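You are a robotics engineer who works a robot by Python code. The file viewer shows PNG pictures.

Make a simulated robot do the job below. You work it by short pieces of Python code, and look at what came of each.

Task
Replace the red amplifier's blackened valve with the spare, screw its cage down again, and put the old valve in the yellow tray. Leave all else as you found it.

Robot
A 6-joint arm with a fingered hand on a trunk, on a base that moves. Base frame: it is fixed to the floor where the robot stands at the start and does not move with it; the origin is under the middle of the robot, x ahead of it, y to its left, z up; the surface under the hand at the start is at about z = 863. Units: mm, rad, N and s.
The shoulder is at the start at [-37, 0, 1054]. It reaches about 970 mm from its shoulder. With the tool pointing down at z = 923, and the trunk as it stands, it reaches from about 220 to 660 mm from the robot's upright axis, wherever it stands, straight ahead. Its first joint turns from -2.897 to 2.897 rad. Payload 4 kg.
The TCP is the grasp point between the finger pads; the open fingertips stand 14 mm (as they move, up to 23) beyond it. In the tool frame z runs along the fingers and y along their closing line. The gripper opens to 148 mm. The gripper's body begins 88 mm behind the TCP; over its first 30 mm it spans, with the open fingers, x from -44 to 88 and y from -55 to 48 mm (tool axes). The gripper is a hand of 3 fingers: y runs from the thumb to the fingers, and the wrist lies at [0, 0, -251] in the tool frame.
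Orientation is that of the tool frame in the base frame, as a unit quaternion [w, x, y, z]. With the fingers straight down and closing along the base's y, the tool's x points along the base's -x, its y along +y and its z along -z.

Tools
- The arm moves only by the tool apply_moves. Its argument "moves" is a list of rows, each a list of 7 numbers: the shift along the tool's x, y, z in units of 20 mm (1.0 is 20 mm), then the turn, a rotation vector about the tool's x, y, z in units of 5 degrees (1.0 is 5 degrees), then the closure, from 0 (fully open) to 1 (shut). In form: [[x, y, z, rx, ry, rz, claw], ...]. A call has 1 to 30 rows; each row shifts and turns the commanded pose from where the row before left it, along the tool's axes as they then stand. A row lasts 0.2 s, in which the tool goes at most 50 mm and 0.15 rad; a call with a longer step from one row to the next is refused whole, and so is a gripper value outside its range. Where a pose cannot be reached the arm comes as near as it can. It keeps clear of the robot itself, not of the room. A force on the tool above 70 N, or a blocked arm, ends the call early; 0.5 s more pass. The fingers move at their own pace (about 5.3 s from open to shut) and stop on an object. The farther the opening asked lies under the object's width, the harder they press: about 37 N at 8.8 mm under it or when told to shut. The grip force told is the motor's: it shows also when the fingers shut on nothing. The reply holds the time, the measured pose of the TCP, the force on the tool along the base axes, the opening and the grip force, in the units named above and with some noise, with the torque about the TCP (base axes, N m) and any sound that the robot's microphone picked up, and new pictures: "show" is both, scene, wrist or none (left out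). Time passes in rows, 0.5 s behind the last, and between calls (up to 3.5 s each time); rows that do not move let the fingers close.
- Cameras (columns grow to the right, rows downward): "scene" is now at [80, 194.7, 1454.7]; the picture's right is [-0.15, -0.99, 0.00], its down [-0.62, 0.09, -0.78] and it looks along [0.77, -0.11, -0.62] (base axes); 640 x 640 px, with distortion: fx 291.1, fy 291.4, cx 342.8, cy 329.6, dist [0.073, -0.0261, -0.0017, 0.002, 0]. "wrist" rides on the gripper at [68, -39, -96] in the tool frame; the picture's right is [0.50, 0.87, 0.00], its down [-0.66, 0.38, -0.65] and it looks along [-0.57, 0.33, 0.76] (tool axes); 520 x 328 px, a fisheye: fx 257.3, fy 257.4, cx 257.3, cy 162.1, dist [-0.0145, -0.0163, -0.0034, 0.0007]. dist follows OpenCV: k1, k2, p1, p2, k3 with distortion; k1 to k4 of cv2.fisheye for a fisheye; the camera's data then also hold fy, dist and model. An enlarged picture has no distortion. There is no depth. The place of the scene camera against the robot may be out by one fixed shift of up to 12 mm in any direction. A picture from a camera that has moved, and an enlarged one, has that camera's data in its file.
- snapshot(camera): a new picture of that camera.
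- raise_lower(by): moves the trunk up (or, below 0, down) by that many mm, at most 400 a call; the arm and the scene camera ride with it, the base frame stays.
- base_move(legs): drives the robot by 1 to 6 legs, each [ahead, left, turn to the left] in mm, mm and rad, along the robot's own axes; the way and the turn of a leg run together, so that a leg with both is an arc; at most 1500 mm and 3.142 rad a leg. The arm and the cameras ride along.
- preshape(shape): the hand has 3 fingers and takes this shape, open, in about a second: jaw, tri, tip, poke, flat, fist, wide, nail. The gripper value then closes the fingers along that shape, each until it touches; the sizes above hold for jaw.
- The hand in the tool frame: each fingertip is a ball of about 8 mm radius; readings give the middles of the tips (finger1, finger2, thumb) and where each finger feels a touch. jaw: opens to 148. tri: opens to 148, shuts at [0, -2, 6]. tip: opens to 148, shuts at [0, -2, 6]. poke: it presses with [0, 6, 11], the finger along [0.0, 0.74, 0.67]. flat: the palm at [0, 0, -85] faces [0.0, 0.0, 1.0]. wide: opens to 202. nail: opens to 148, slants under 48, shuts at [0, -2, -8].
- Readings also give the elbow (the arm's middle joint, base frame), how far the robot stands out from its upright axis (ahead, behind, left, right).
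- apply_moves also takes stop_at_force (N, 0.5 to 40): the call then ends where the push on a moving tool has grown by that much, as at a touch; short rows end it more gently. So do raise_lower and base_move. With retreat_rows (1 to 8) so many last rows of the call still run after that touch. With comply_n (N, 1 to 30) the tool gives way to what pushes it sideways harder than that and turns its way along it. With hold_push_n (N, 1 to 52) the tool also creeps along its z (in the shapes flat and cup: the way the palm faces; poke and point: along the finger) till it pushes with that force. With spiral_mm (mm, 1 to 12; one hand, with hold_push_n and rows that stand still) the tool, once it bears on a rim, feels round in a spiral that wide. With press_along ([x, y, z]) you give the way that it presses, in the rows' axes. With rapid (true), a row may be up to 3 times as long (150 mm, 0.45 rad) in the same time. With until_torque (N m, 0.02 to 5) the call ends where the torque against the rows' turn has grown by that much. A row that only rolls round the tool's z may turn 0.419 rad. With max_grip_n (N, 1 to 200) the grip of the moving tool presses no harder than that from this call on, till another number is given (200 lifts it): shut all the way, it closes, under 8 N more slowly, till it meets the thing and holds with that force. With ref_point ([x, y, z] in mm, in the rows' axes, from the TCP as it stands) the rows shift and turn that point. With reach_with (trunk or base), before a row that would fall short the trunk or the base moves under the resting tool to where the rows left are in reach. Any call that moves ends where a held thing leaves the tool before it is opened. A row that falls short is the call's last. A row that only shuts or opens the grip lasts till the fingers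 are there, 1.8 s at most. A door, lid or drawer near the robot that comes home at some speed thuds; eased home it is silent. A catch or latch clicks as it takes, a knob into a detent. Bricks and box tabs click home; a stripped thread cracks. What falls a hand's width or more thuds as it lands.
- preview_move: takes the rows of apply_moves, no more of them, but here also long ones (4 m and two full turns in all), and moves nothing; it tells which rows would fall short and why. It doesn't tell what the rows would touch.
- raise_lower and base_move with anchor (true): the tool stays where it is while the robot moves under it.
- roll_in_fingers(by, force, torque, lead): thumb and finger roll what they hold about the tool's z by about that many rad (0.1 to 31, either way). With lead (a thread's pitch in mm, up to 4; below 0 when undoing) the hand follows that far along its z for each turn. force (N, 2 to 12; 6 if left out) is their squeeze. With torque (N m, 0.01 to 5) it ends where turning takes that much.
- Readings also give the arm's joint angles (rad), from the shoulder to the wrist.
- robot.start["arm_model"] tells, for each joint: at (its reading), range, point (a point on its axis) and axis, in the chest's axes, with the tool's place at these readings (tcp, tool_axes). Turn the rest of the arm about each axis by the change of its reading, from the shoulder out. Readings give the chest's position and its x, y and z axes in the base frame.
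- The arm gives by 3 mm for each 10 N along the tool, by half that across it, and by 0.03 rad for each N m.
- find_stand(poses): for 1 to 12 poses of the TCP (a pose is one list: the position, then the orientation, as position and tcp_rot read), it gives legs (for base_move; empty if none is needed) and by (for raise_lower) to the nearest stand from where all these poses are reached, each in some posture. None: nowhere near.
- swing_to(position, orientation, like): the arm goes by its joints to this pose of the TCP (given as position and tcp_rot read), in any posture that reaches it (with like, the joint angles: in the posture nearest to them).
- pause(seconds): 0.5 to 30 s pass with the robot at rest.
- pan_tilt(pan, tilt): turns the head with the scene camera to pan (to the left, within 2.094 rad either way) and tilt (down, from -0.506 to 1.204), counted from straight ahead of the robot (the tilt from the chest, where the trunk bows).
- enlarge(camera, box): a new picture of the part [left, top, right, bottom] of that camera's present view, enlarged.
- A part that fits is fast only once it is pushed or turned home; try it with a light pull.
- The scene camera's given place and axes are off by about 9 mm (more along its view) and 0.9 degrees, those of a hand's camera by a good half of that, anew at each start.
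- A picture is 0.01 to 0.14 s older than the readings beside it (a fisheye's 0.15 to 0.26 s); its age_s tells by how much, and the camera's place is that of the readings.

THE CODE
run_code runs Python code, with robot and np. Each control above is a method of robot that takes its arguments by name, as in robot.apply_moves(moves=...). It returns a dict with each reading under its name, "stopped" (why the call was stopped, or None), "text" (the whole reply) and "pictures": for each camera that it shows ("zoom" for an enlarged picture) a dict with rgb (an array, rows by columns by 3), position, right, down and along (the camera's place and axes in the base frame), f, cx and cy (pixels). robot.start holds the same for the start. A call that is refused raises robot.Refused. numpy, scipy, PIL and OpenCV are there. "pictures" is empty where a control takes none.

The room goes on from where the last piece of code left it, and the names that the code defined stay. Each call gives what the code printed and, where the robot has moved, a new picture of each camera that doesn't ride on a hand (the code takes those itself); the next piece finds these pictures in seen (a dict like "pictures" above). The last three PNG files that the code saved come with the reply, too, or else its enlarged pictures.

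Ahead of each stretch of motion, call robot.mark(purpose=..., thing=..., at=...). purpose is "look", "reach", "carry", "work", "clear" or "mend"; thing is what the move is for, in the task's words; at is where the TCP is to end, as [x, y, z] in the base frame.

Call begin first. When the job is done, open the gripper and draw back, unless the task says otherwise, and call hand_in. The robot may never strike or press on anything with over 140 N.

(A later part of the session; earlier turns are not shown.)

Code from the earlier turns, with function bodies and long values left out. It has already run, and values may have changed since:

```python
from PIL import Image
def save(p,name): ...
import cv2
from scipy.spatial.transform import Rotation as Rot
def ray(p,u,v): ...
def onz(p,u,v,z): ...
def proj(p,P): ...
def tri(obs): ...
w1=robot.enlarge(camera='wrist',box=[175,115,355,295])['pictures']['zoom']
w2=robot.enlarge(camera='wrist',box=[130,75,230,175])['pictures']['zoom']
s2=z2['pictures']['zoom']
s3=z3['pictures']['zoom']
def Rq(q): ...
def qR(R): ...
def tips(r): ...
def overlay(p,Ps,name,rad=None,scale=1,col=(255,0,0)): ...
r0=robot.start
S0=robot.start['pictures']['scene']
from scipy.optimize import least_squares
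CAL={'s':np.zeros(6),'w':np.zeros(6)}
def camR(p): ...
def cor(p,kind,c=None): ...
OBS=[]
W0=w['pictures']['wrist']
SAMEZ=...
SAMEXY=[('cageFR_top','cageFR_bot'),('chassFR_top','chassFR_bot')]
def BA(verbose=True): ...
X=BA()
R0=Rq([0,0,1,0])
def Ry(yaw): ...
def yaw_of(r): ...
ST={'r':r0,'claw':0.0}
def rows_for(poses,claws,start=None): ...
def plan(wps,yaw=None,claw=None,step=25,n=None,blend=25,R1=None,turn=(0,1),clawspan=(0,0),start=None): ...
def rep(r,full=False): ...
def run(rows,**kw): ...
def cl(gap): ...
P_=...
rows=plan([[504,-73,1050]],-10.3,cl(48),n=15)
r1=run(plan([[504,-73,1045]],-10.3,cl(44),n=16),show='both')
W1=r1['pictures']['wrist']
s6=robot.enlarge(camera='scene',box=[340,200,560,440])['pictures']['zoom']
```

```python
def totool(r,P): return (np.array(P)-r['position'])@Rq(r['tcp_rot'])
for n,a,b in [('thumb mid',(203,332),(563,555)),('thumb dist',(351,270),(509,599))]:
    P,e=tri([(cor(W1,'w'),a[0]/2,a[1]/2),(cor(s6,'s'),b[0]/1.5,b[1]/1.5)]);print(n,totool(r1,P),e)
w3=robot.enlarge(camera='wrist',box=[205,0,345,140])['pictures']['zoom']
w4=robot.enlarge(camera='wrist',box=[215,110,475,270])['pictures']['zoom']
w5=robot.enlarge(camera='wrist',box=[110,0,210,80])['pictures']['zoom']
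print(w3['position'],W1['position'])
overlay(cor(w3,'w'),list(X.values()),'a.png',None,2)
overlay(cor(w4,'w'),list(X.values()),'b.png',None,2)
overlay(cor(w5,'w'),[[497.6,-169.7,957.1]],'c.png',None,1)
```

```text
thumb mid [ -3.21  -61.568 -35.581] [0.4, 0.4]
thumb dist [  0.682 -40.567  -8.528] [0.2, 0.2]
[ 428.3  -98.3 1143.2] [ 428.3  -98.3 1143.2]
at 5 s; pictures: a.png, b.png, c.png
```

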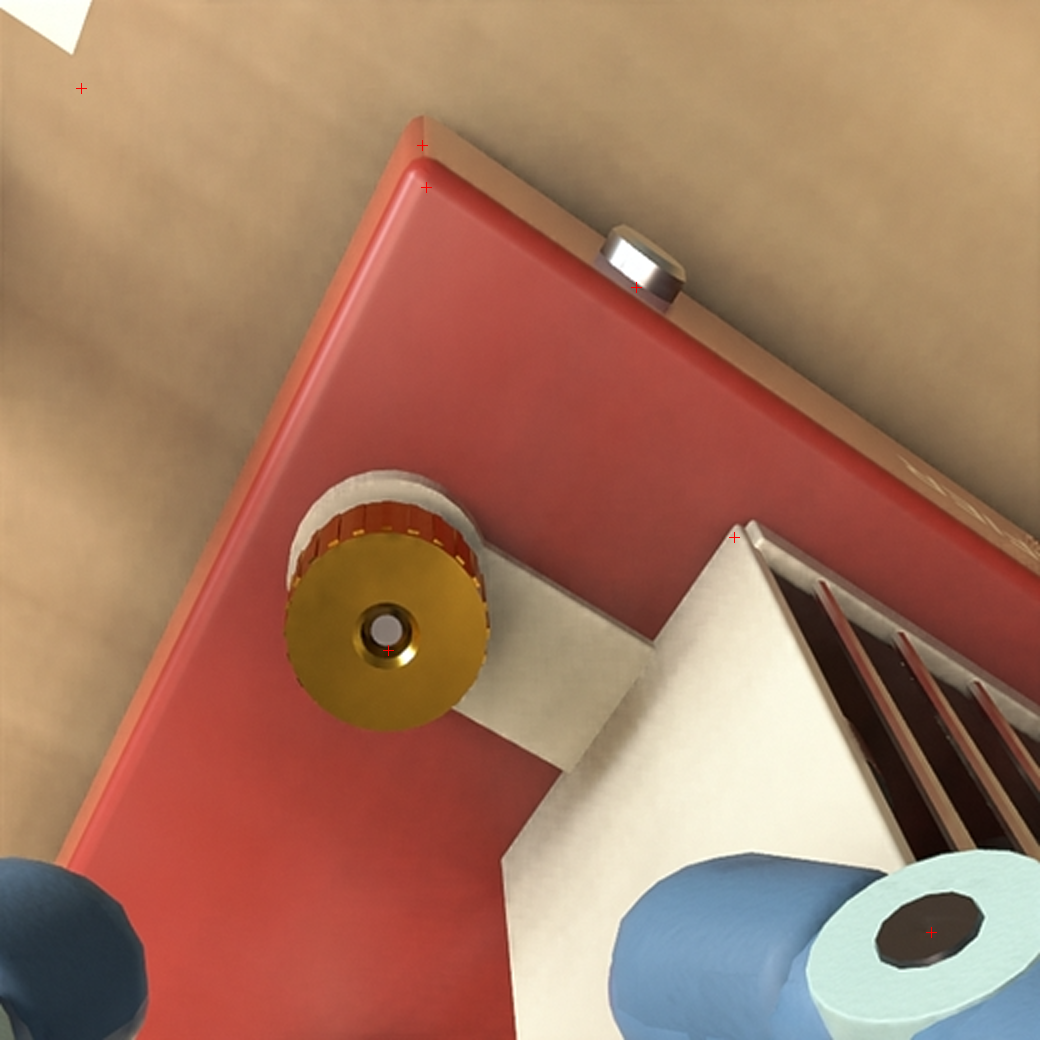

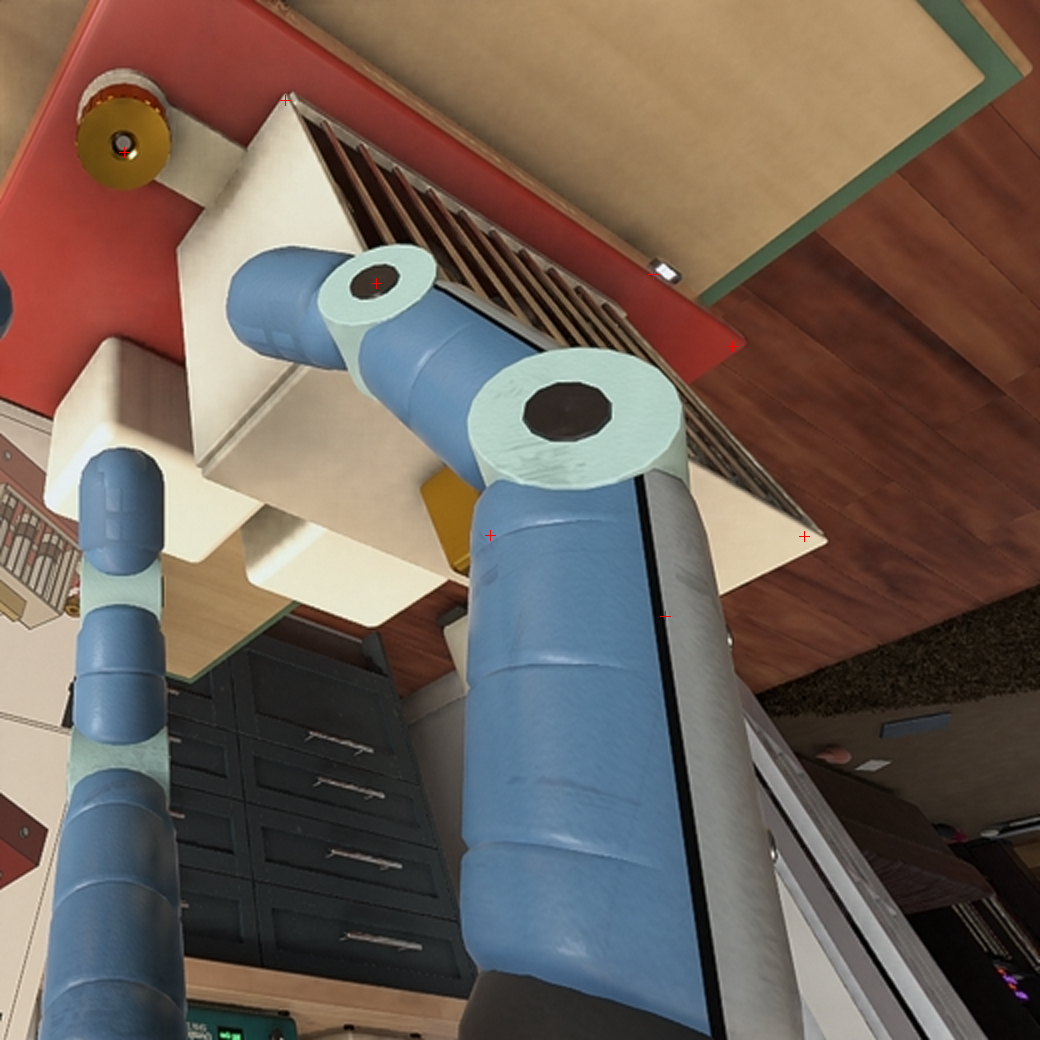

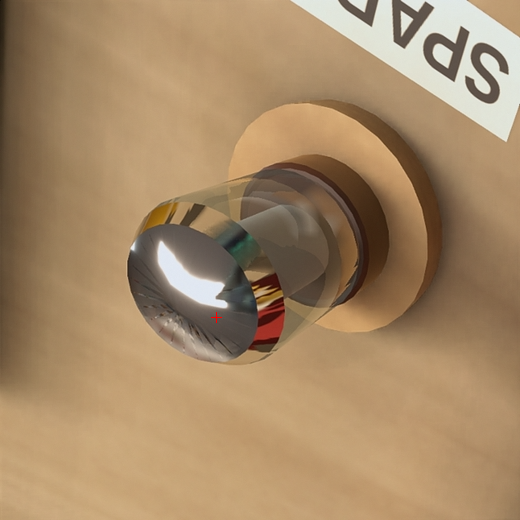

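```python
def add(n,k,p,u,v,s=1.5,sc=1): OBS.append((n,k,p,(u+.5)/sc-.5,(v+.5)/sc-.5,s))
add('nutR','w',w3,387,632,1,2);add('chassFR_top','w',w3,419,160,2.5,2);add('chassFR_bot','w',w3,421,116,3,2);add('lblTL','w',w3,73,54,1,2);add('cageFR_bot','w',w3,742,522,3,2);add('knobR','w',w3,655,246,2.5,2)
add('cageFL_top','w',w4,827,540,2,2);add('chassFL_top','w',w4,746,343,1.5,2);add('knobL','w',w4,670,267,1.5,2)
add('boardFL','w',w4,985,77,1,2);add('boardFL','s',S0,297,468,1);add('boardFL','w',W0,781,347,1,2)
add('cageBR_top','w',w4,203,472,2,2);add('cageBR_top','s',s2,488,183,2);add('cageBR_top','w',w1,173,365,2)
add('sparetop','w',w5,194,290,4);add('sparetop','s',s3,180,243,3);add('sparetop','w',w2,203,438,3)
for P,uv in zip(tips(r1),[(628,259),(514,392),(398,257)]): add(P,'w',W1,*uv,2,2)
add(tips(r1)[2],'s',s6,480,620,2,1.5)
ZP={'lblTL':(866,6)}
X=BA()
cs2=cor(s2,'s')
print('nutL',onz(cs2,85,343,X['nutR'][2]))
cw=cor(w3,'w');zt=X['nutR'][2]
print('dia',np.linalg.norm(onz(cw,285/2,632/2,zt)-onz(cw,490/2,632/2,zt)), 'stud',np.linalg.norm(onz(cw,371/2,632/2,zt)-onz(cw,402/2,632/2,zt)),'hole',np.linalg.norm(onz(cw,361/2,632/2,zt)-onz(cw,412/2,632/2,zt)),'chamfer',np.linalg.norm(onz(cw,353/2,632/2,zt)-onz(cw,420/2,632/2,zt)))
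def circ(C,r,n=24): return [np.array(C)+r*np.array([np.cos(t),np.sin(t),0]) for t in np.linspace(0,2*np.pi,n,endpoint=False)]
def drawc(p,circles,name,scale=1,pts_=()):
    im=cv2.resize(p['rgb'].copy(),None,fx=scale,fy=scale,interpolation=cv2.INTER_CUBIC)
    cols=[(0,255,0),(0,255,255),(255,0,255),(0,80,255),(255,255,255),(255,255,0)]
    for i,(C,r) in enumerate(circles):
        c=np.array([(proj(p,P)+.5)*scale-.5 for P in circ(C,r,48)])
        cv2.polylines(im,[(c*8).round().astype(np.int32)],True,cols[i%6],1,cv2.LINE_AA,3)
    for P in pts_:
        u=(proj(p,P)+0.5)*scale-0.5; cv2.drawMarker(im,(int(round(u[0])),int(round(u[1]))),(0,255,0),cv2.MARKER_CROSS,10,1)
    Image.fromarray(im).save(name)
s7=robot.enlarge(camera='scene',box=[400,365,490,425])['pictures']['zoom']
N=X['nutR'];V=X['sparetop']
drawc(cor(s7,'s'),[(N,13),(N-[0,0,12],13),([N[0],N[1],X['chassFR_top'][2]],14),(V,10),([V[0],V[1],X['lblTL'][2]],24)],'a.png',1.6)
drawc(cw,[(N,13),(N-[0,0,12],13),([N[0],N[1],X['chassFR_top'][2]],14)],'b.png',2)
```

```text
cost 17.742830851504156 {'s': array([19.279, -7.902, 19.421,  0.009,  0.002,  0.   ]), 'w': array([ 1.776, -2.114,  4.311, -0.003, -0.006, -0.003])} [3.723 3.271 3.183 0.005 0.005 0.004 0.716 0.645 1.077 0.003 0.003 0.004]
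boardFL [398.3 219.4 872. ] [1.7 3.  2.9] [0.6, 0.1, 1.2]
cageBR_top [ 533.8  -40.1 1031.4] [1.8 1.  2. ] [1.0, 0.5, 3.2]
cageFL_top [ 503.5  116.9 1028.1] [1.6 1.6 1.5] [0.2, 0.4, 0.9]
cageFR_bot [476.1 -29.5 925. ] [1.1 1.  2. ] [0.7, 0.7, 0.6]
cageFR_top [ 476.3  -29.7 1028. ] [1.2 1.  1.4] [0.3, 0.6]
chassBR_top [ 616.7 -113.9  922.7] [2.2 1.3 1.9] [0.5, 0.4]
chassFL_top [499.6 179.4 922.8] [1.7 2.1 1.9] [0.3, 0.2, 0.6]
chassFR_bot [452.7 -84.6 881.3] [1.  1.  2.1] [0.3, 0.3, 0.1]
chassFR_top [452.6 -84.9 922.7] [1.  1.  1.8] [0.3, 1.2, 0.8]
handleFLtop [ 519.8   69.  1052.1] [1.9 1.4 1.7] [0.2, 0.2]
handleFRtop [ 508.     9.9 1053.2] [1.8 1.2 1.6] [0.2, 0.2]
knobL [489.9 146.6 902.6] [1.6 2.  1.9] [0.4, 1.2, 0.7]
knobR [454.1 -51.1 902.7] [1.1 1.2 1.9] [0.3, 1.4, 0.8]
lblBL [ 444.3 -130.2  870.9] [1.2 1.1 1.7] [0.1, 0.1]
lblBR [ 433.9 -189.4  870.9] [1.2 1.1 1.7] [0.3, 0.2]
lblTL [ 463.8 -133.8  871. ] [0.9 1.  1.6] [0.3, 0.4, 0.2]
lblTR [ 453.3 -192.9  871. ] [1.3 1.1 1.8] [0.2, 0.1]
nutR [500.4 -72.1 944.2] [0.9 0.8 2. ] [0.3, 0.4, 0.1]
sparetop [ 492.3 -169.1  963.2] [1.5 1.1 2.2] [0.7, 0.7, 0.3]
fixed [0.3, 0.8, 0.3, 0.4, 0.4, 1.3, 0.6, 0.4, 1.6, 1.0]
nutL [540.736 150.634 944.185]
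dia 26.833693395377157 stud 4.057823278289037 hole 6.6757738707625185 chamfer 8.770134437452104
at 5 s; pictures: a.png, b.png
```

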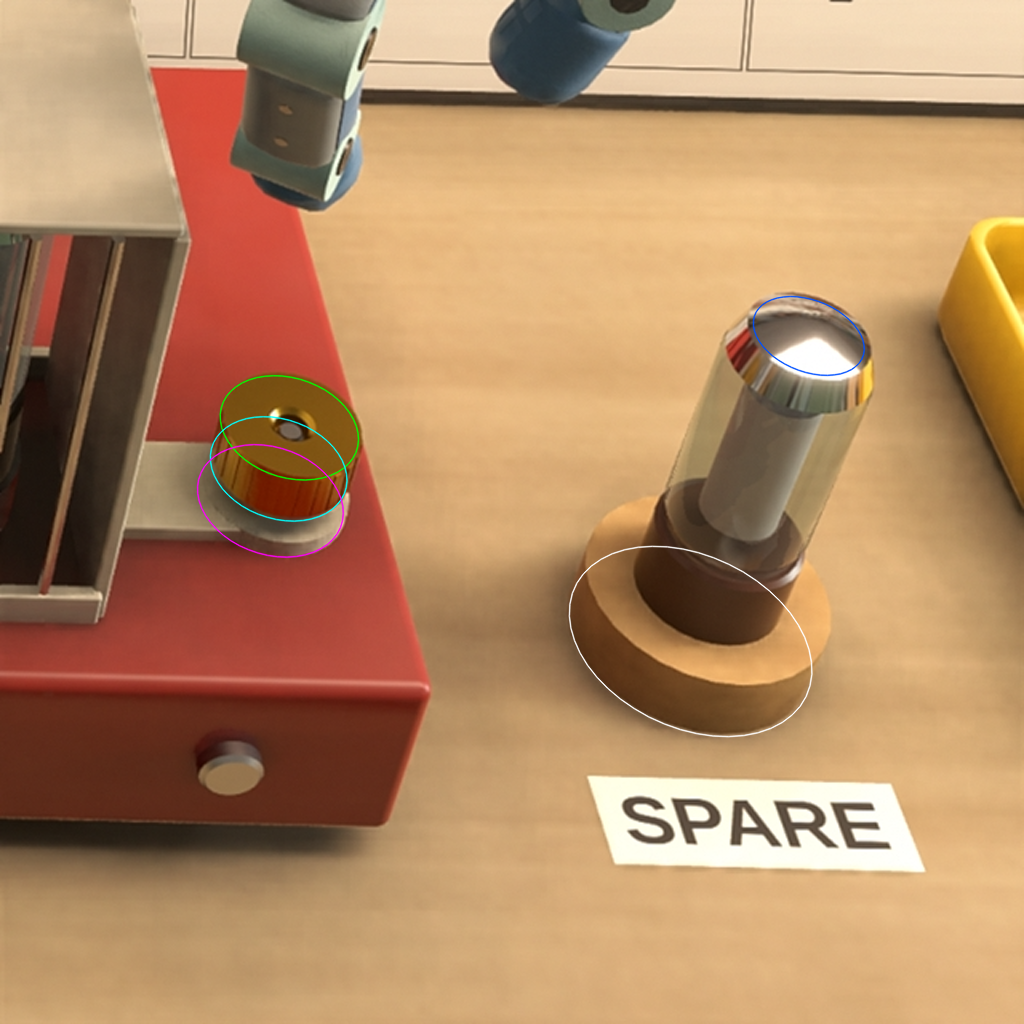

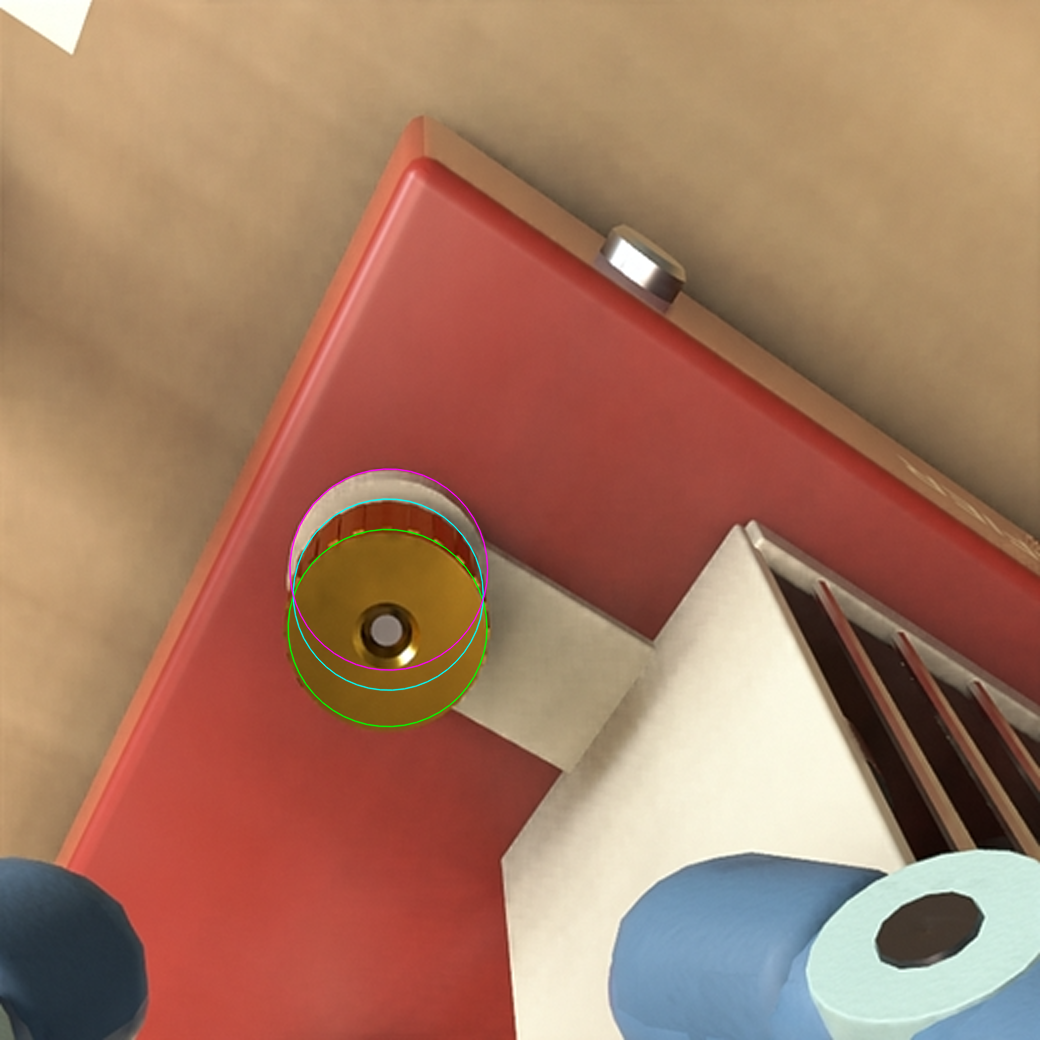

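```python
A_=np.array([np.cos(np.radians(-10.1)),np.sin(np.radians(-10.1)),0]);B_=np.array([-A_[1],A_[0],0]);Z_=np.array([0,0,1.])
def ab(P,O): d=np.array(P)-O; return np.array([d@A_,d@B_,d[2]])
print('transformer corner',ab(onz(cor(w4,'w'),108/2,338/2,922.7),N),'cage',ab(X['cageFR_top'],N),ab(X['cageBR_top'],N),'spare',ab(V,N))
r2=run(plan([[500.4,-72.1,968]],-10.1,cl(36),step=16),show='both')
W2=r2['pictures']['wrist']
w6=robot.enlarge(camera='wrist',box=[185,60,335,210])['pictures']['zoom']
s8=robot.enlarge(camera='scene',box=[385,300,495,410])['pictures']['zoom']
drawc(cor(w6,'w'),[(N,13.3),(N-[0,0,12],13.3),([N[0],N[1],X['chassFR_top'][2]],14)],'a.png',2)
overlay(cor(W2,'w'),list(X.values()),'b.png',None,2)
overlay(cor(s8,'s'),tips(r2),'c.png',8,1.5)
```

```text
transformer corner [ 75.942  36.608 -21.485] cage [-31.159  37.482  83.803] [27.311 37.425 87.219] spare [  9.088 -96.86   18.988]
{'stopped': None, 'clock': 6.4, 'position': [500.4, -72.4, 966.8], 'contact_force': [0.2, 0.3, -0.7], 'ft_torque': [0.01, -0.02, 0.02], 'finger_gap': 35.9, 'grip_force': 0.0, 'fingertips': [[22.2, 13.0, 6.5], [-22.8, 12.8, 5.6], [0.2, -26.4, 6.3]], "joints allow a turn about the tool's z of": [4.538, -1.396]} ypr [-10.1   -0.01  -0.11]
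at 6 s; pictures: scene, a.png, b.png, c.png
```

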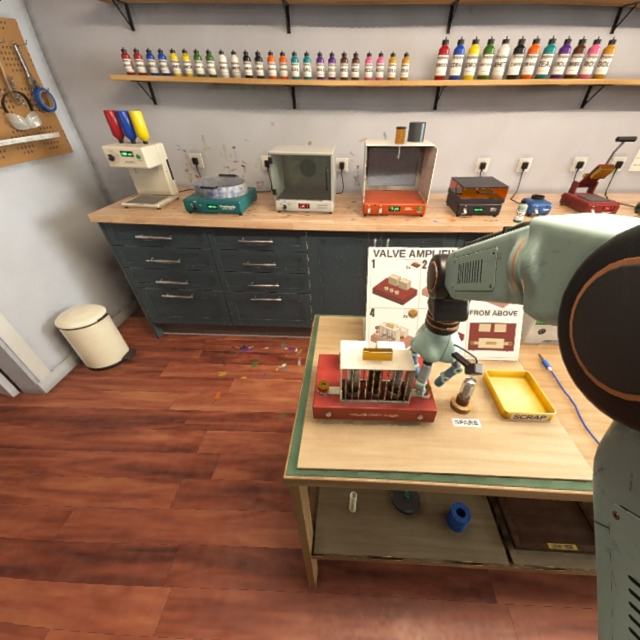

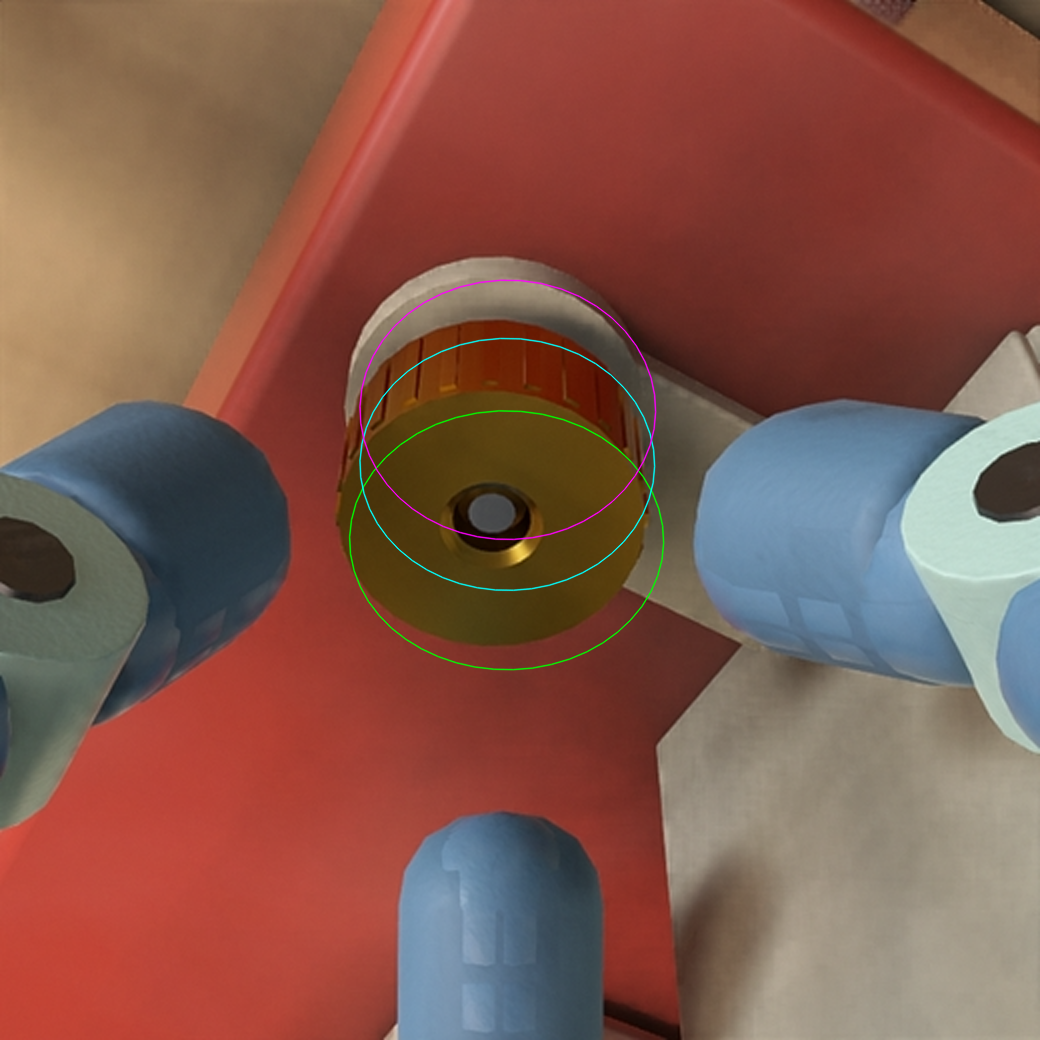

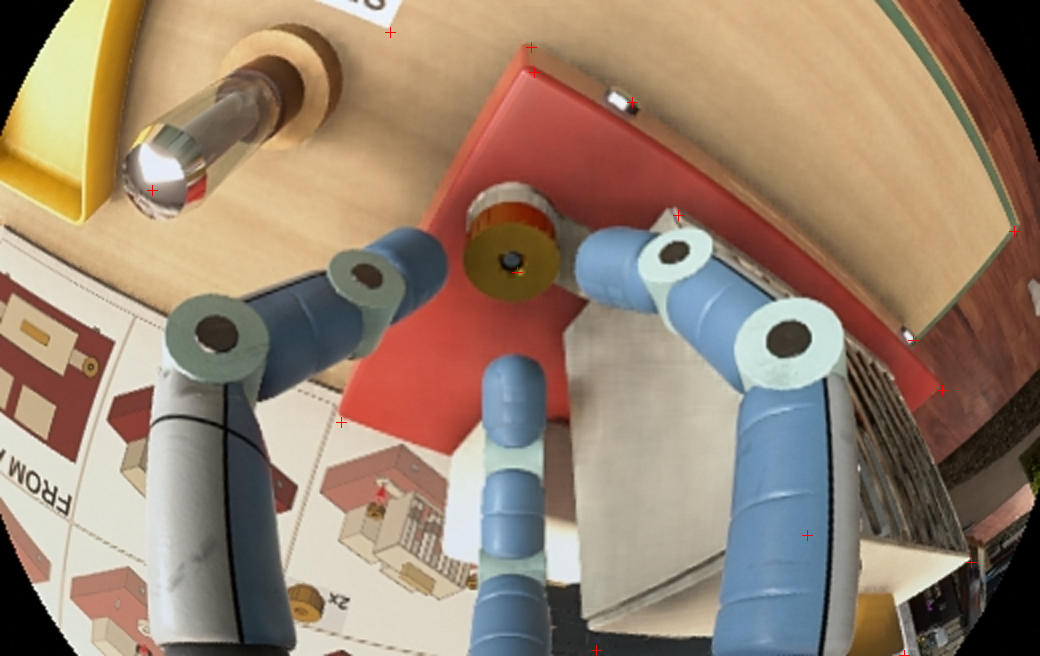

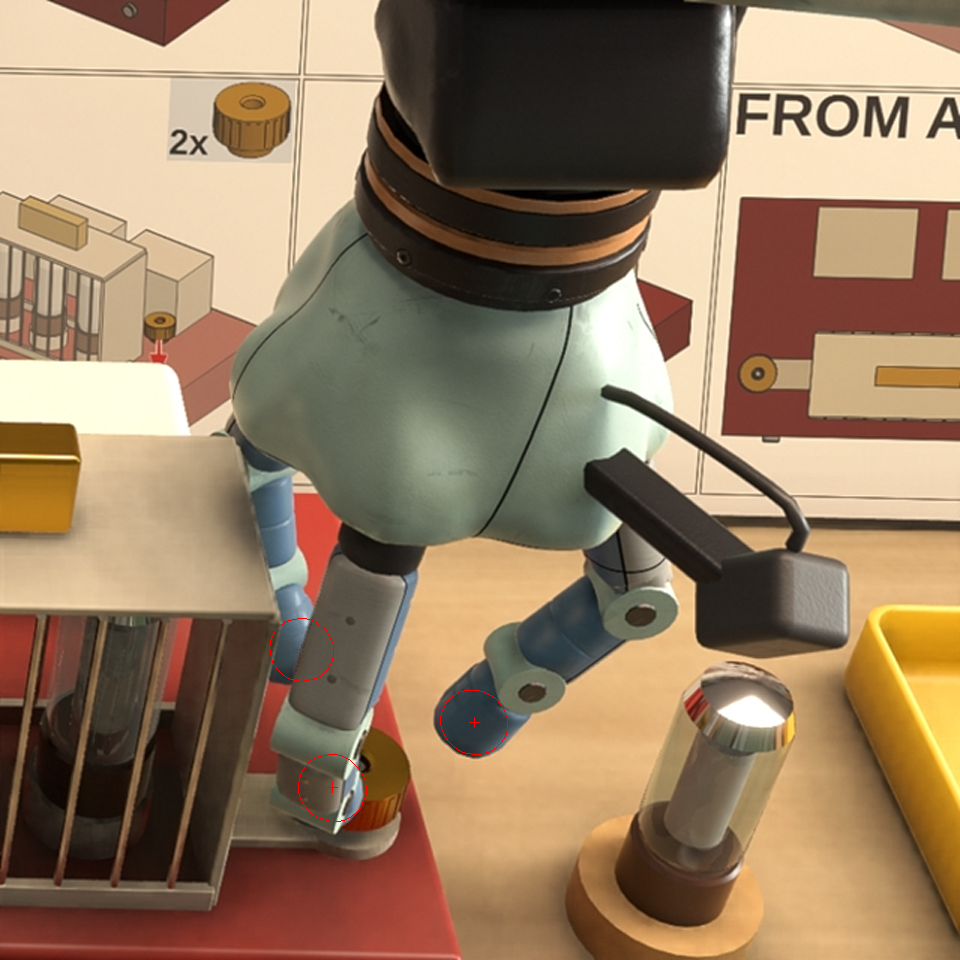

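```python
add('nutR','w',w6,492,522,1.5,2);add('cageFR_bot','w',w6,1025,328,4,2)
for n,uv in dict(lblTL=(389,25),chassFR_top=(530,67),chassFR_bot=(526,44),chassBR_top=(339,415),boardFL=(1010,224),chassFL_top=(941,388),cageFL_top=(970,557),cageBR_top=(588,630),sparetop=(152,182)).items(): add(n,'w',W2,*uv,1 if n!='sparetop' else 2,2)
add(tips(r2)[2],'s',s8,472,722,3,1.5)
SAMEZ.append(('cageBR_top','cageFR_top'))
X=BA()
print(tri([(cor(w3,'w'),387/2-.25,632/2-.25),(cor(w6,'w'),492/2-.25,522/2-.25)]))
for z in (939,941,943): print(z,onz(cor(w6,'w'),492/2-.25,522/2-.25,z))
```

```text
cost 36.29313688665176 {'s': array([14.139, -8.814, 19.753,  0.003,  0.008, -0.008]), 'w': array([ 2.062, -0.461,  3.84 ,  0.008, -0.009, -0.008])} [3.729 2.938 3.04  0.005 0.005 0.004 0.597 0.543 0.936 0.002 0.002 0.003]
boardFL [395.9 219.3 867.1] [1.7 2.7 2.6] [2.2, 0.4, 1.5, 1.5]
cageBR_top [ 537.6  -39.5 1025.5] [1.6 1.  1.1] [1.5, 1.6, 4.4, 0.7]
cageFL_top [ 503.2  117.6 1025. ] [1.3 1.4 1.1] [0.5, 1.0, 1.9, 0.4]
cageFR_bot [476.1 -30.  921.1] [1.  0.9 1.7] [1.2, 0.5, 1.0, 0.7]
cageFR_top [ 476.6  -29.9 1025.3] [1.1 0.8 1.1] [0.5, 0.4]
chassBR_top [ 616.6 -115.4  919.5] [2.  0.9 1.5] [0.7, 0.3, 0.6]
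chassFL_top [498.2 179.2 919.4] [1.4 1.7 1.5] [0.2, 1.1, 1.1, 0.3]
chassFR_bot [451.9 -86.5 878.6] [0.9 0.8 1.9] [0.3, 0.5, 0.5, 1.1]
chassFR_top [452.  -86.3 919.5] [0.8 0.7 1.4] [0.8, 0.8, 0.4, 0.3]
handleFLtop [ 520.4   69.8 1048.5] [1.8 1.2 1.5] [0.1, 0.1]
handleFRtop [ 508.7   10.5 1050.3] [1.7 1.  1.4] [0.2, 0.2]
knobL [488.  146.3 899.6] [1.6 1.7 1.8] [0.6, 2.2, 0.8]
knobR [453.4 -52.1 899.8] [1.2 1.1 1.8] [0.3, 1.8, 1.4]
lblBL [ 443.3 -132.3  869.3] [1.1 0.9 1.5] [0.4, 0.2]
lblBR [ 433.2 -191.8  869.3] [1.1 0.9 1.5] [0.4, 0.2]
lblTL [ 462.5 -135.9  869.3] [0.8 0.8 1.4] [0.4, 0.3, 0.3, 2.1]
lblTR [ 452.6 -195.4  869.4] [1.2 0.9 1.6] [0.3, 0.2]
nutR [501.1 -73.  940.1] [1.  0.7 1.6] [1.0, 0.5, 1.8, 1.4]
sparetop [ 492.2 -170.6  962.1] [1.3 1.1 1.9] [1.0, 1.0, 0.5, 0.3]
fixed [0.2, 1.1, 0.6, 0.4, 0.5, 0.6, 0.6, 0.4, 2.0, 0.9, 1.2]
(array([501.7, -72.7, 938.7]), [0.4, 0.4])
939 [501.629 -73.18  939.   ]
941 [500.371 -73.595 941.   ]
943 [499.114 -74.009 943.   ]
at 6 s; pictures: none, as the robot has not moved
```

```python
r3=run(plan([[501,-73.3,942]],-10.1,step=6),stop_at_force=4,show='both')
w7=robot.enlarge(camera='wrist',box=[185,80,335,230])['pictures']['zoom']
N=X['nutR']
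drawc(cor(w7,'w'),[(N,13.3),(N-[0,0,12],13.3)],'a.png',2)
s9=robot.enlarge(camera='scene',box=[385,310,495,420])['pictures']['zoom'];save(s9,'b.png')
```

```text
{'stopped': None, 'clock': 8.0, 'position': [500.4, -74.9, 942.1], 'contact_force': [-0.2, 0.6, -0.2], 'ft_torque': [-0.01, 0.0, -0.02], 'finger_gap': 35.9, 'grip_force': 0.1, 'fingertips': [[22.2, 13.0, 6.5], [-22.8, 12.8, 5.6], [0.2, -26.4, 6.3]], "joints allow a turn about the tool's z of": [4.538, -1.396]} ypr [-10.1   -0.01  -0.11]
at 8 s; pictures: scene, a.png, b.png
```

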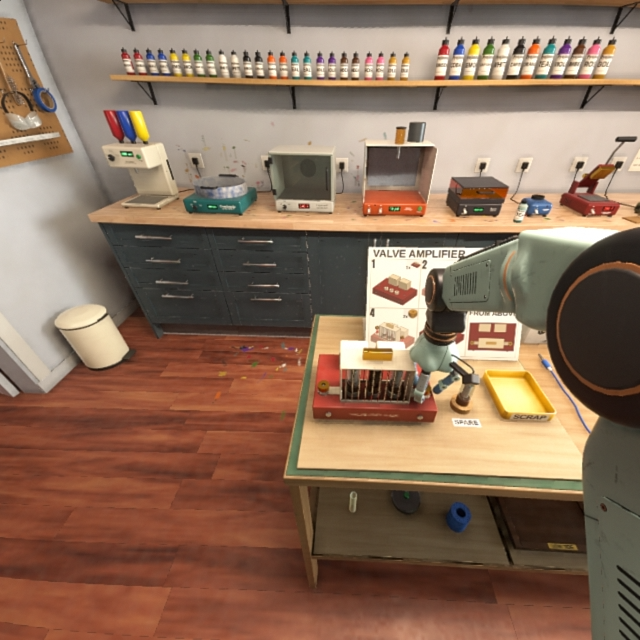

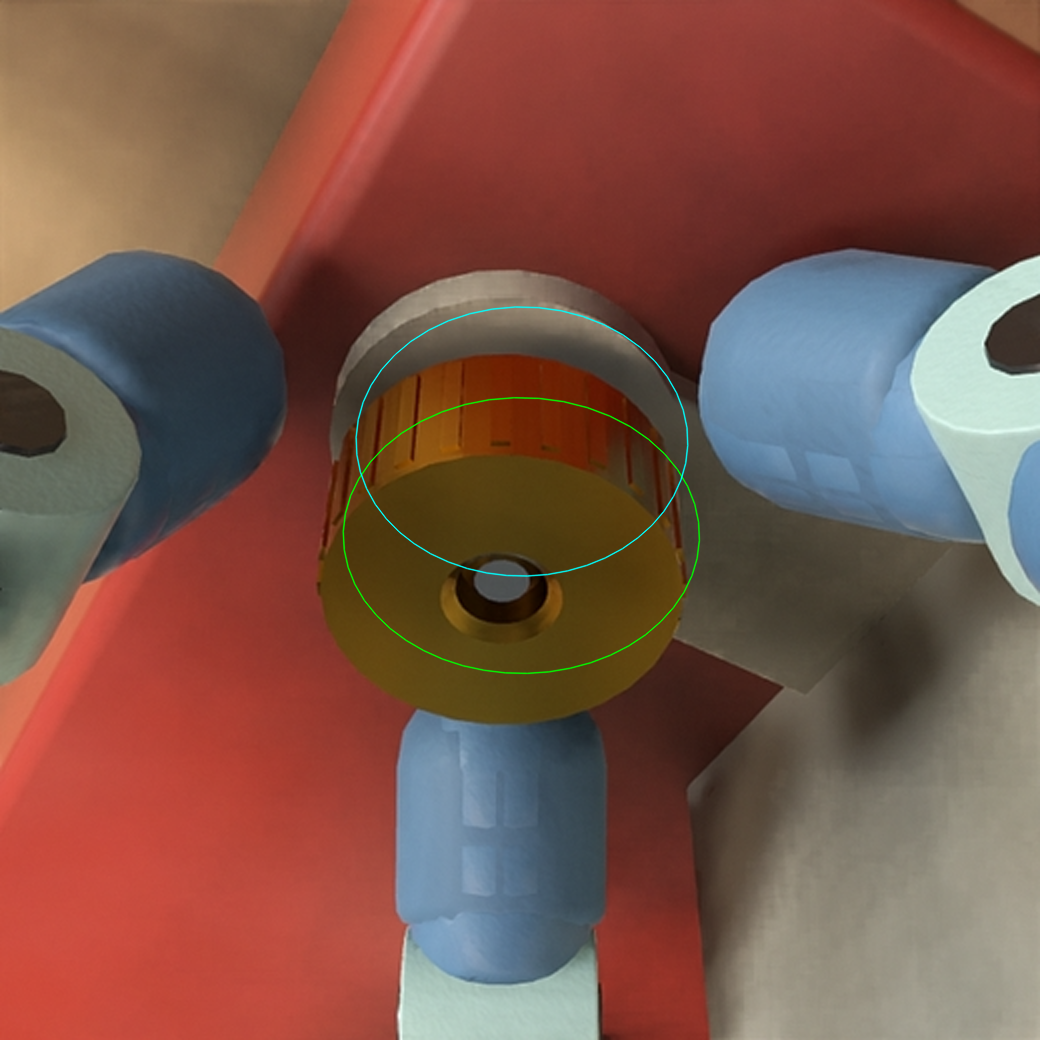

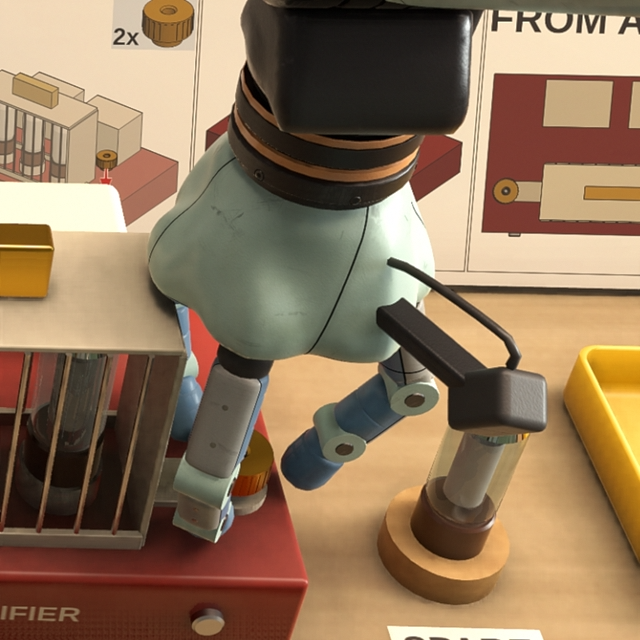

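```python
for i in range(3):
    w8=robot.enlarge(camera='wrist',box=[185,80,335,230])['pictures']['zoom'];print(w8['position'],w8['age_s'],w7['position'],np.abs(w8['rgb'].astype(int)-w7['rgb']).mean())
W3=robot.snapshot(camera='wrist')['pictures']['wrist'];print(W3['position'])
drawc(cor(w8,'w'),[(N,13.3),(N-[0,0,12],13.3)],'a.png',2)
overlay(cor(W3,'w'),list(X.values())+list(tips(r3)),'b.png',None,2)
print(robot.preview_move(moves=[[0,0,0,0,0,0,ST['claw']]]), tips(r3))
AM=r0['arm_model']
def fk(r):
    q=np.array(r['joint angles'])-AM['at'];P=np.array(AM['tcp'],float)
    for i in range(6,-1,-1):
        a=np.array(AM['axis'][i]);
        if not a.any(): continue
        p=np.array(AM['point'][i]);P=p+Rot.from_rotvec(a/np.linalg.norm(a)*q[i]).apply(P-p)
    return np.array(r['chest position'])+P@np.array(r['chest axes'])
for r in (r0,r1,r2,r3): print(r['position'],fk(r),r['chest position'],r['joint angles'])
```

```text
[ 425.4 -102.9 1039.5] 0.229 [ 425.4 -102.9 1039.5] 8.954172830374754
[ 425.4 -102.9 1039.5] 0.229 [ 425.4 -102.9 1039.5] 8.133521942800789
[ 425.4 -102.9 1039.5] 0.229 [ 425.4 -102.9 1039.5] 15.442254684418145
[ 425.4 -102.9 1039.5]
{'stopped': None, 'text': 'every row is in reach\nfingertips at the last pose, as now bent (base frame): [[481.0, -58.0, 936.0], [524.0, -66.0, 936.0], [496.0, -100.0, 936.0]]', 'every row is in reach': '', 'fingertips at the last pose, as now bent (base frame)': [[481.0, -58.0, 936.0], [524.0, -66.0, 936.0], [496.0, -100.0, 936.0]], 'pictures': {}} [[ 480.822  -58.222  935.57 ]
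 [ 525.09   -66.307  936.479]
 [ 495.573 -100.868  935.853]]
[322.7, -125.3, 1109.5] [ 322.728 -123.291 1108.801] [-66.0, 1.0, 1058.2] [0.394, -0.164, 0.0, 1.874, 0.072, 1.267, -1.981]
[504.0, -70.1, 1046.1] [ 503.889  -71.157 1045.929] [-66.1, 1.0, 1058.2] [0.145, 0.298, 0.0, 1.415, 0.024, 1.251, -1.545]
[500.4, -72.4, 966.8] [500.015 -72.258 966.394] [-66.0, 1.0, 1058.2] [0.145, 0.356, 0.0, 1.56, 0.028, 1.049, -1.55]
[500.4, -74.9, 942.1] [500.454 -73.881 941.316] [-66.0, 1.0, 1058.2] [0.147, 0.386, 0.0, 1.588, 0.03, 0.99, -1.553]
at 8 s; pictures: scene, a.png, b.png
```

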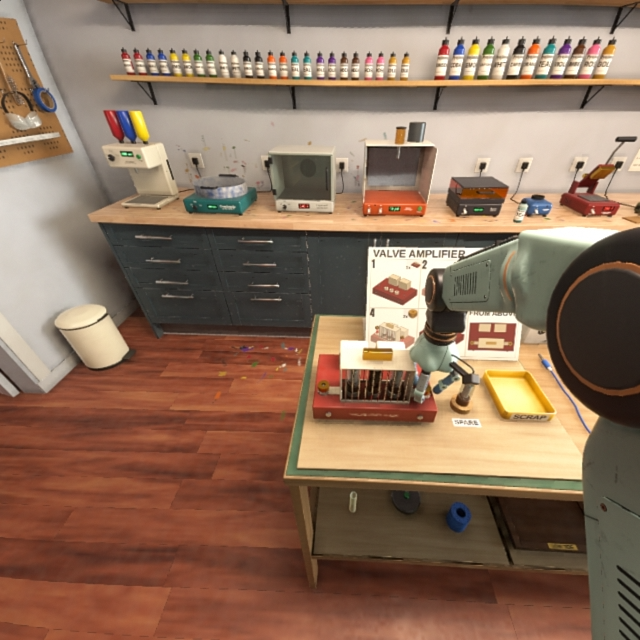

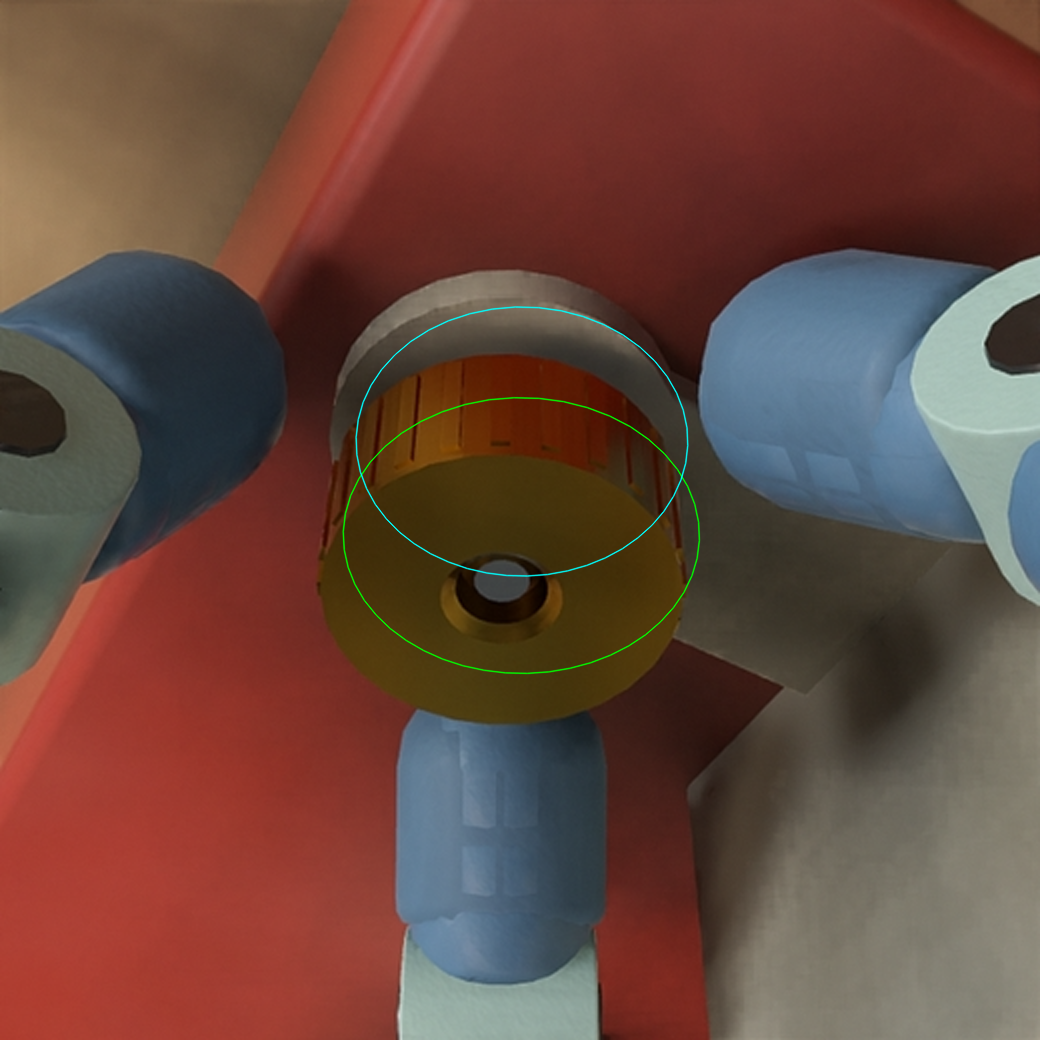

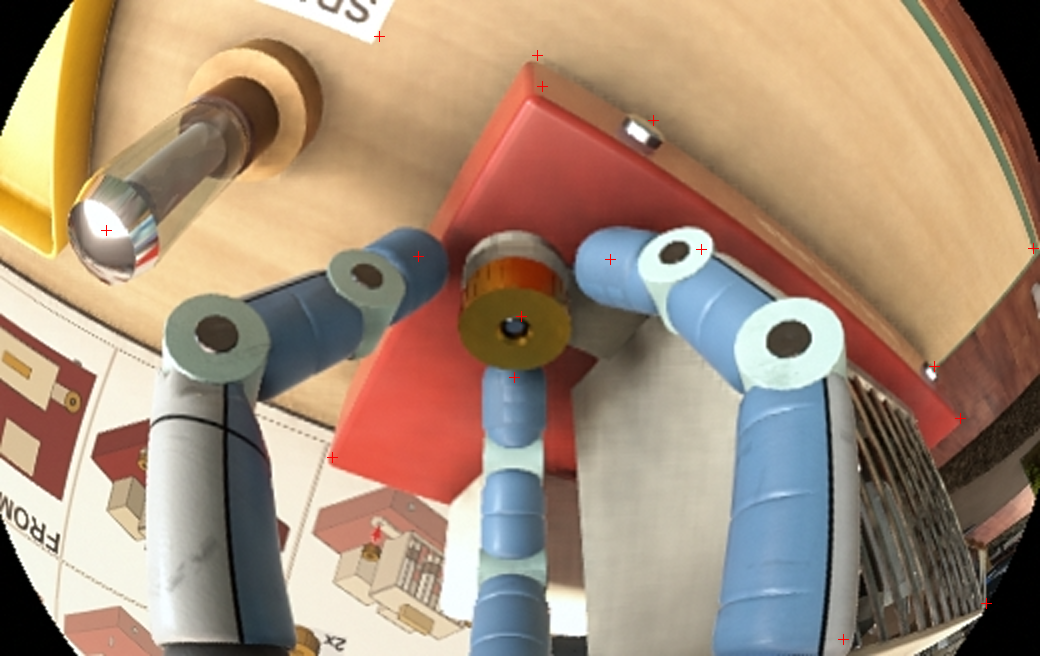

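```python
def vkey(p): return tuple(np.round(p['position'],1))
VS={vkey(W1):np.array([4,2,2.]),vkey(W2):np.array([1,1,5.])}
VOFF={}
def cor(p,kind,c=None):
    c=CAL[kind] if c is None else c
    R=camR(p); R2=R@Rot.from_rotvec(c[3:]).as_matrix()
    q=dict(p); q['position']=np.array(p['position'])+R@c[:3]+(VOFF.get(vkey(p),0) if kind=='w' else 0); q['right'],q['down'],q['along']=R2.T; return q
def BA(verbose=True):
    names=sorted({o[0] for o in OBS if isinstance(o[0],str)})
    views=sorted({vkey(o[2]) for o in OBS if o[1]=='w'});nv=len(views);o0=12+3*nv
    X0=[tri([(cor(o[2],o[1]),o[3],o[4]) for o in OBS if isinstance(o[0],str) and o[0]==n])[0] for n in names]
    pre=[]
    for n,k,p,u,v,s in OBS:
        R=camR(p);o,d=ray(p,u,v);pre.append((R,o,R.T@d,1/np.hypot(s/p['f'],0.001),views.index(vkey(p)) if k=='w' and isinstance(n,str) else -1))
    def res(x):
        c={'s':x[:6],'w':x[6:12]};vo=x[12:o0].reshape(-1,3);X=dict(zip(names,x[o0:].reshape(-1,3)));out=[]
        RR={k:Rot.from_rotvec(c[k][3:]).as_matrix() for k in c}
        for (n,k,p,u,v,s),(R,o,dc,wt,vi) in zip(OBS,pre):
            P=X[n] if isinstance(n,str) else n
            q=(R@RR[k]).T@(P-o-R@c[k][:3]-(vo[vi] if vi>=0 else 0));q/=np.linalg.norm(q)
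            out+=list((q-dc)*wt)
        out+=list(c['s'][:3]/10)+list(c['s'][3:]/0.01)+list(c['w'][:3]/3.5)+list(c['w'][3:]/0.006)
        for v,d in zip(views,vo): out+=list(d/VS.get(v,0.8))
        for n,(z,s) in ZP.items(): out.append((X[n][2]-z)/s)
        for a,b in SAMEZ: out.append((X[a][2]-X[b][2])/0.7)
        for a,b in SAMEXY: out+=list((X[a][:2]-X[b][:2])/0.8)
        return np.array(out)
    sol=least_squares(res,np.r_[CAL['s'],CAL['w'],np.zeros(3*nv),np.ravel(X0)],loss='soft_l1',x_scale=np.r_[[1]*3,[.002]*3,[1]*3,[.002]*3,[1]*(3*nv+3*len(names))],max_nfev=40)
    CAL['s']=sol.x[:6];CAL['w']=sol.x[6:12];X=dict(zip(names,sol.x[o0:].reshape(-1,3)));VOFF.update(dict(zip(views,sol.x[12:o0].reshape(-1,3))))
    sd=np.sqrt(np.diag(np.linalg.pinv(sol.jac.T@sol.jac)))
    if verbose:
        print('cost',sol.cost,CAL,sd[:12]);print({tuple(map(float,k)):v for k,v in VOFF.items()})
        rr=res(sol.x)[:3*len(OBS)].reshape(-1,3)
        for i,n in enumerate(names): print(n,X[n].round(1),sd[o0+3*i:o0+3+3*i].round(1),[round(float(np.linalg.norm(rr[j])),1) for j,o in enumerate(OBS) if isinstance(o[0],str) and o[0]==n])
        print('fixed',[round(float(np.linalg.norm(rr[j])),1) for j,o in enumerate(OBS) if not isinstance(o[0],str)])
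    return X
add('nutR','w',w8,502,597,1,2)
for n,uv in dict(lblTL=(373,44),chassFR_top=(534,96),chassFR_bot=(530,61),chassBR_top=(327,463),boardFL=(1033,253),chassFL_top=(961,421),cageFL_top=(987,606),sparetop=(100,238)).items(): add(n,'w',W3,*uv,1 if n!='sparetop' else 2,2)
add(tips(r3)[2],'s',s9,307,465,2)
X=BA()
def toolcam(p,r):
    # the wrist picture's camera in the tool frame
    R=camR(p);c=CAL['w'];Rt=Rq(r['tcp_rot']);q=dict(p)
    q['position']=WP+WR@c[:3];q['right'],q['down'],q['along']=(WR@Rot.from_rotvec(c[3:]).as_matrix()).T;return q
for p,r in ((W0,r0),(W1,r1),(W2,r2),(W3,r3)): print(totool(r,p['position']),Rot.from_matrix(Rq(r['tcp_rot']).T@camR(p)).as_rotvec())
```

```text
cost 26.629031887133248 {'s': array([17.819, -8.147, 21.157,  0.008,  0.005, -0.   ]), 'w': array([ 2.361, -1.852,  4.357, -0.001, -0.01 , -0.002])} [4.025 3.253 3.368 0.005 0.006 0.004 0.778 0.66  1.024 0.003 0.004 0.004]
{(253.4, -165.0, 1205.9): array([-0.081, -0.222,  0.376]), (424.6, -100.8, 1062.6): array([1.083, 0.303, 2.318]), (425.4, -102.9, 1039.5): array([-0.807,  0.841, -0.722]), (428.3, -98.3, 1143.2): array([ 0.786, -0.904, -1.261])}
boardFL [399.4 218.4 869.8] [1.9 2.8 2.6] [0.7, 0.2, 0.8, 0.9, 0.2]
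cageBR_top [ 536.1  -40.9 1028.1] [1.8 1.  1.3] [0.7, 0.7, 4.6, 0.1]
cageFL_top [ 503.7  115.9 1027.6] [1.7 1.6 1.3] [0.2, 0.6, 0.5, 0.6, 2.2]
cageFR_bot [476.7 -30.5 924.2] [1.3 0.9 2. ] [0.7, 0.7, 0.5, 0.3]
cageFR_top [ 476.7  -30.6 1027.7] [1.3 0.9 1.3] [0.4, 0.5]
chassBR_top [ 617.1 -115.7  921.9] [2.5 1.2 1.8] [0.4, 0.3, 0.2, 0.4]
chassFL_top [500.1 178.2 922.1] [1.9 1.9 1.8] [0.2, 0.2, 0.2, 1.1, 0.8]
chassFR_bot [453.4 -86.  880.2] [1.1 0.8 2.3] [0.3, 0.5, 0.3, 0.3, 0.5]
chassFR_top [453.2 -86.  921.9] [1.1 0.8 1.7] [0.2, 1.3, 0.6, 0.8, 0.5]
handleFLtop [ 520.4   68.1 1051.4] [2.2 1.5 1.7] [0.3, 0.2]
handleFRtop [ 508.5    9.2 1052.7] [2.  1.2 1.6] [0.0, 0.0]
knobL [490.7 145.2 901.6] [2.  1.9 2.1] [0.5, 0.8, 0.5]
knobR [454.7 -52.2 901.7] [1.4 1.  2.1] [0.2, 1.2, 0.8]
lblBL [ 444.5 -131.4  870.2] [1.4 1.  2. ] [0.1, 0.0]
lblBR [ 433.9 -190.8  870.2] [1.4 1.2 2. ] [0.2, 0.1]
lblTL [ 463.9 -135.   870.2] [1.2 1.  1.9] [0.3, 0.2, 0.2, 1.7, 0.7]
lblTR [ 453.4 -194.4  870.2] [1.5 1.3 2. ] [0.1, 0.1]
nutR [500.1 -73.5 945.3] [1.4 0.8 1.7] [0.6, 1.1, 0.1, 0.3, 0.5]
sparetop [ 492.5 -170.3  962.4] [1.5 1.2 1.8] [0.3, 0.7, 0.2, 0.5, 0.8]
fixed [0.2, 0.8, 0.3, 0.2, 0.3, 1.4, 0.7, 0.3, 1.4, 1.2, 0.2, 0.2]
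[ 69.3 -39.7 -96.4] [-0.644 -0.373  1.003]
[ 69.372 -41.213 -97.176] [-0.644 -0.371  1.003]
[ 69.629 -41.441 -95.73 ] [-0.645 -0.372  1.002]
[ 68.912 -40.911 -97.331] [-0.647 -0.373  1.   ]
at 8 s; pictures: none, as the robot has not moved
```

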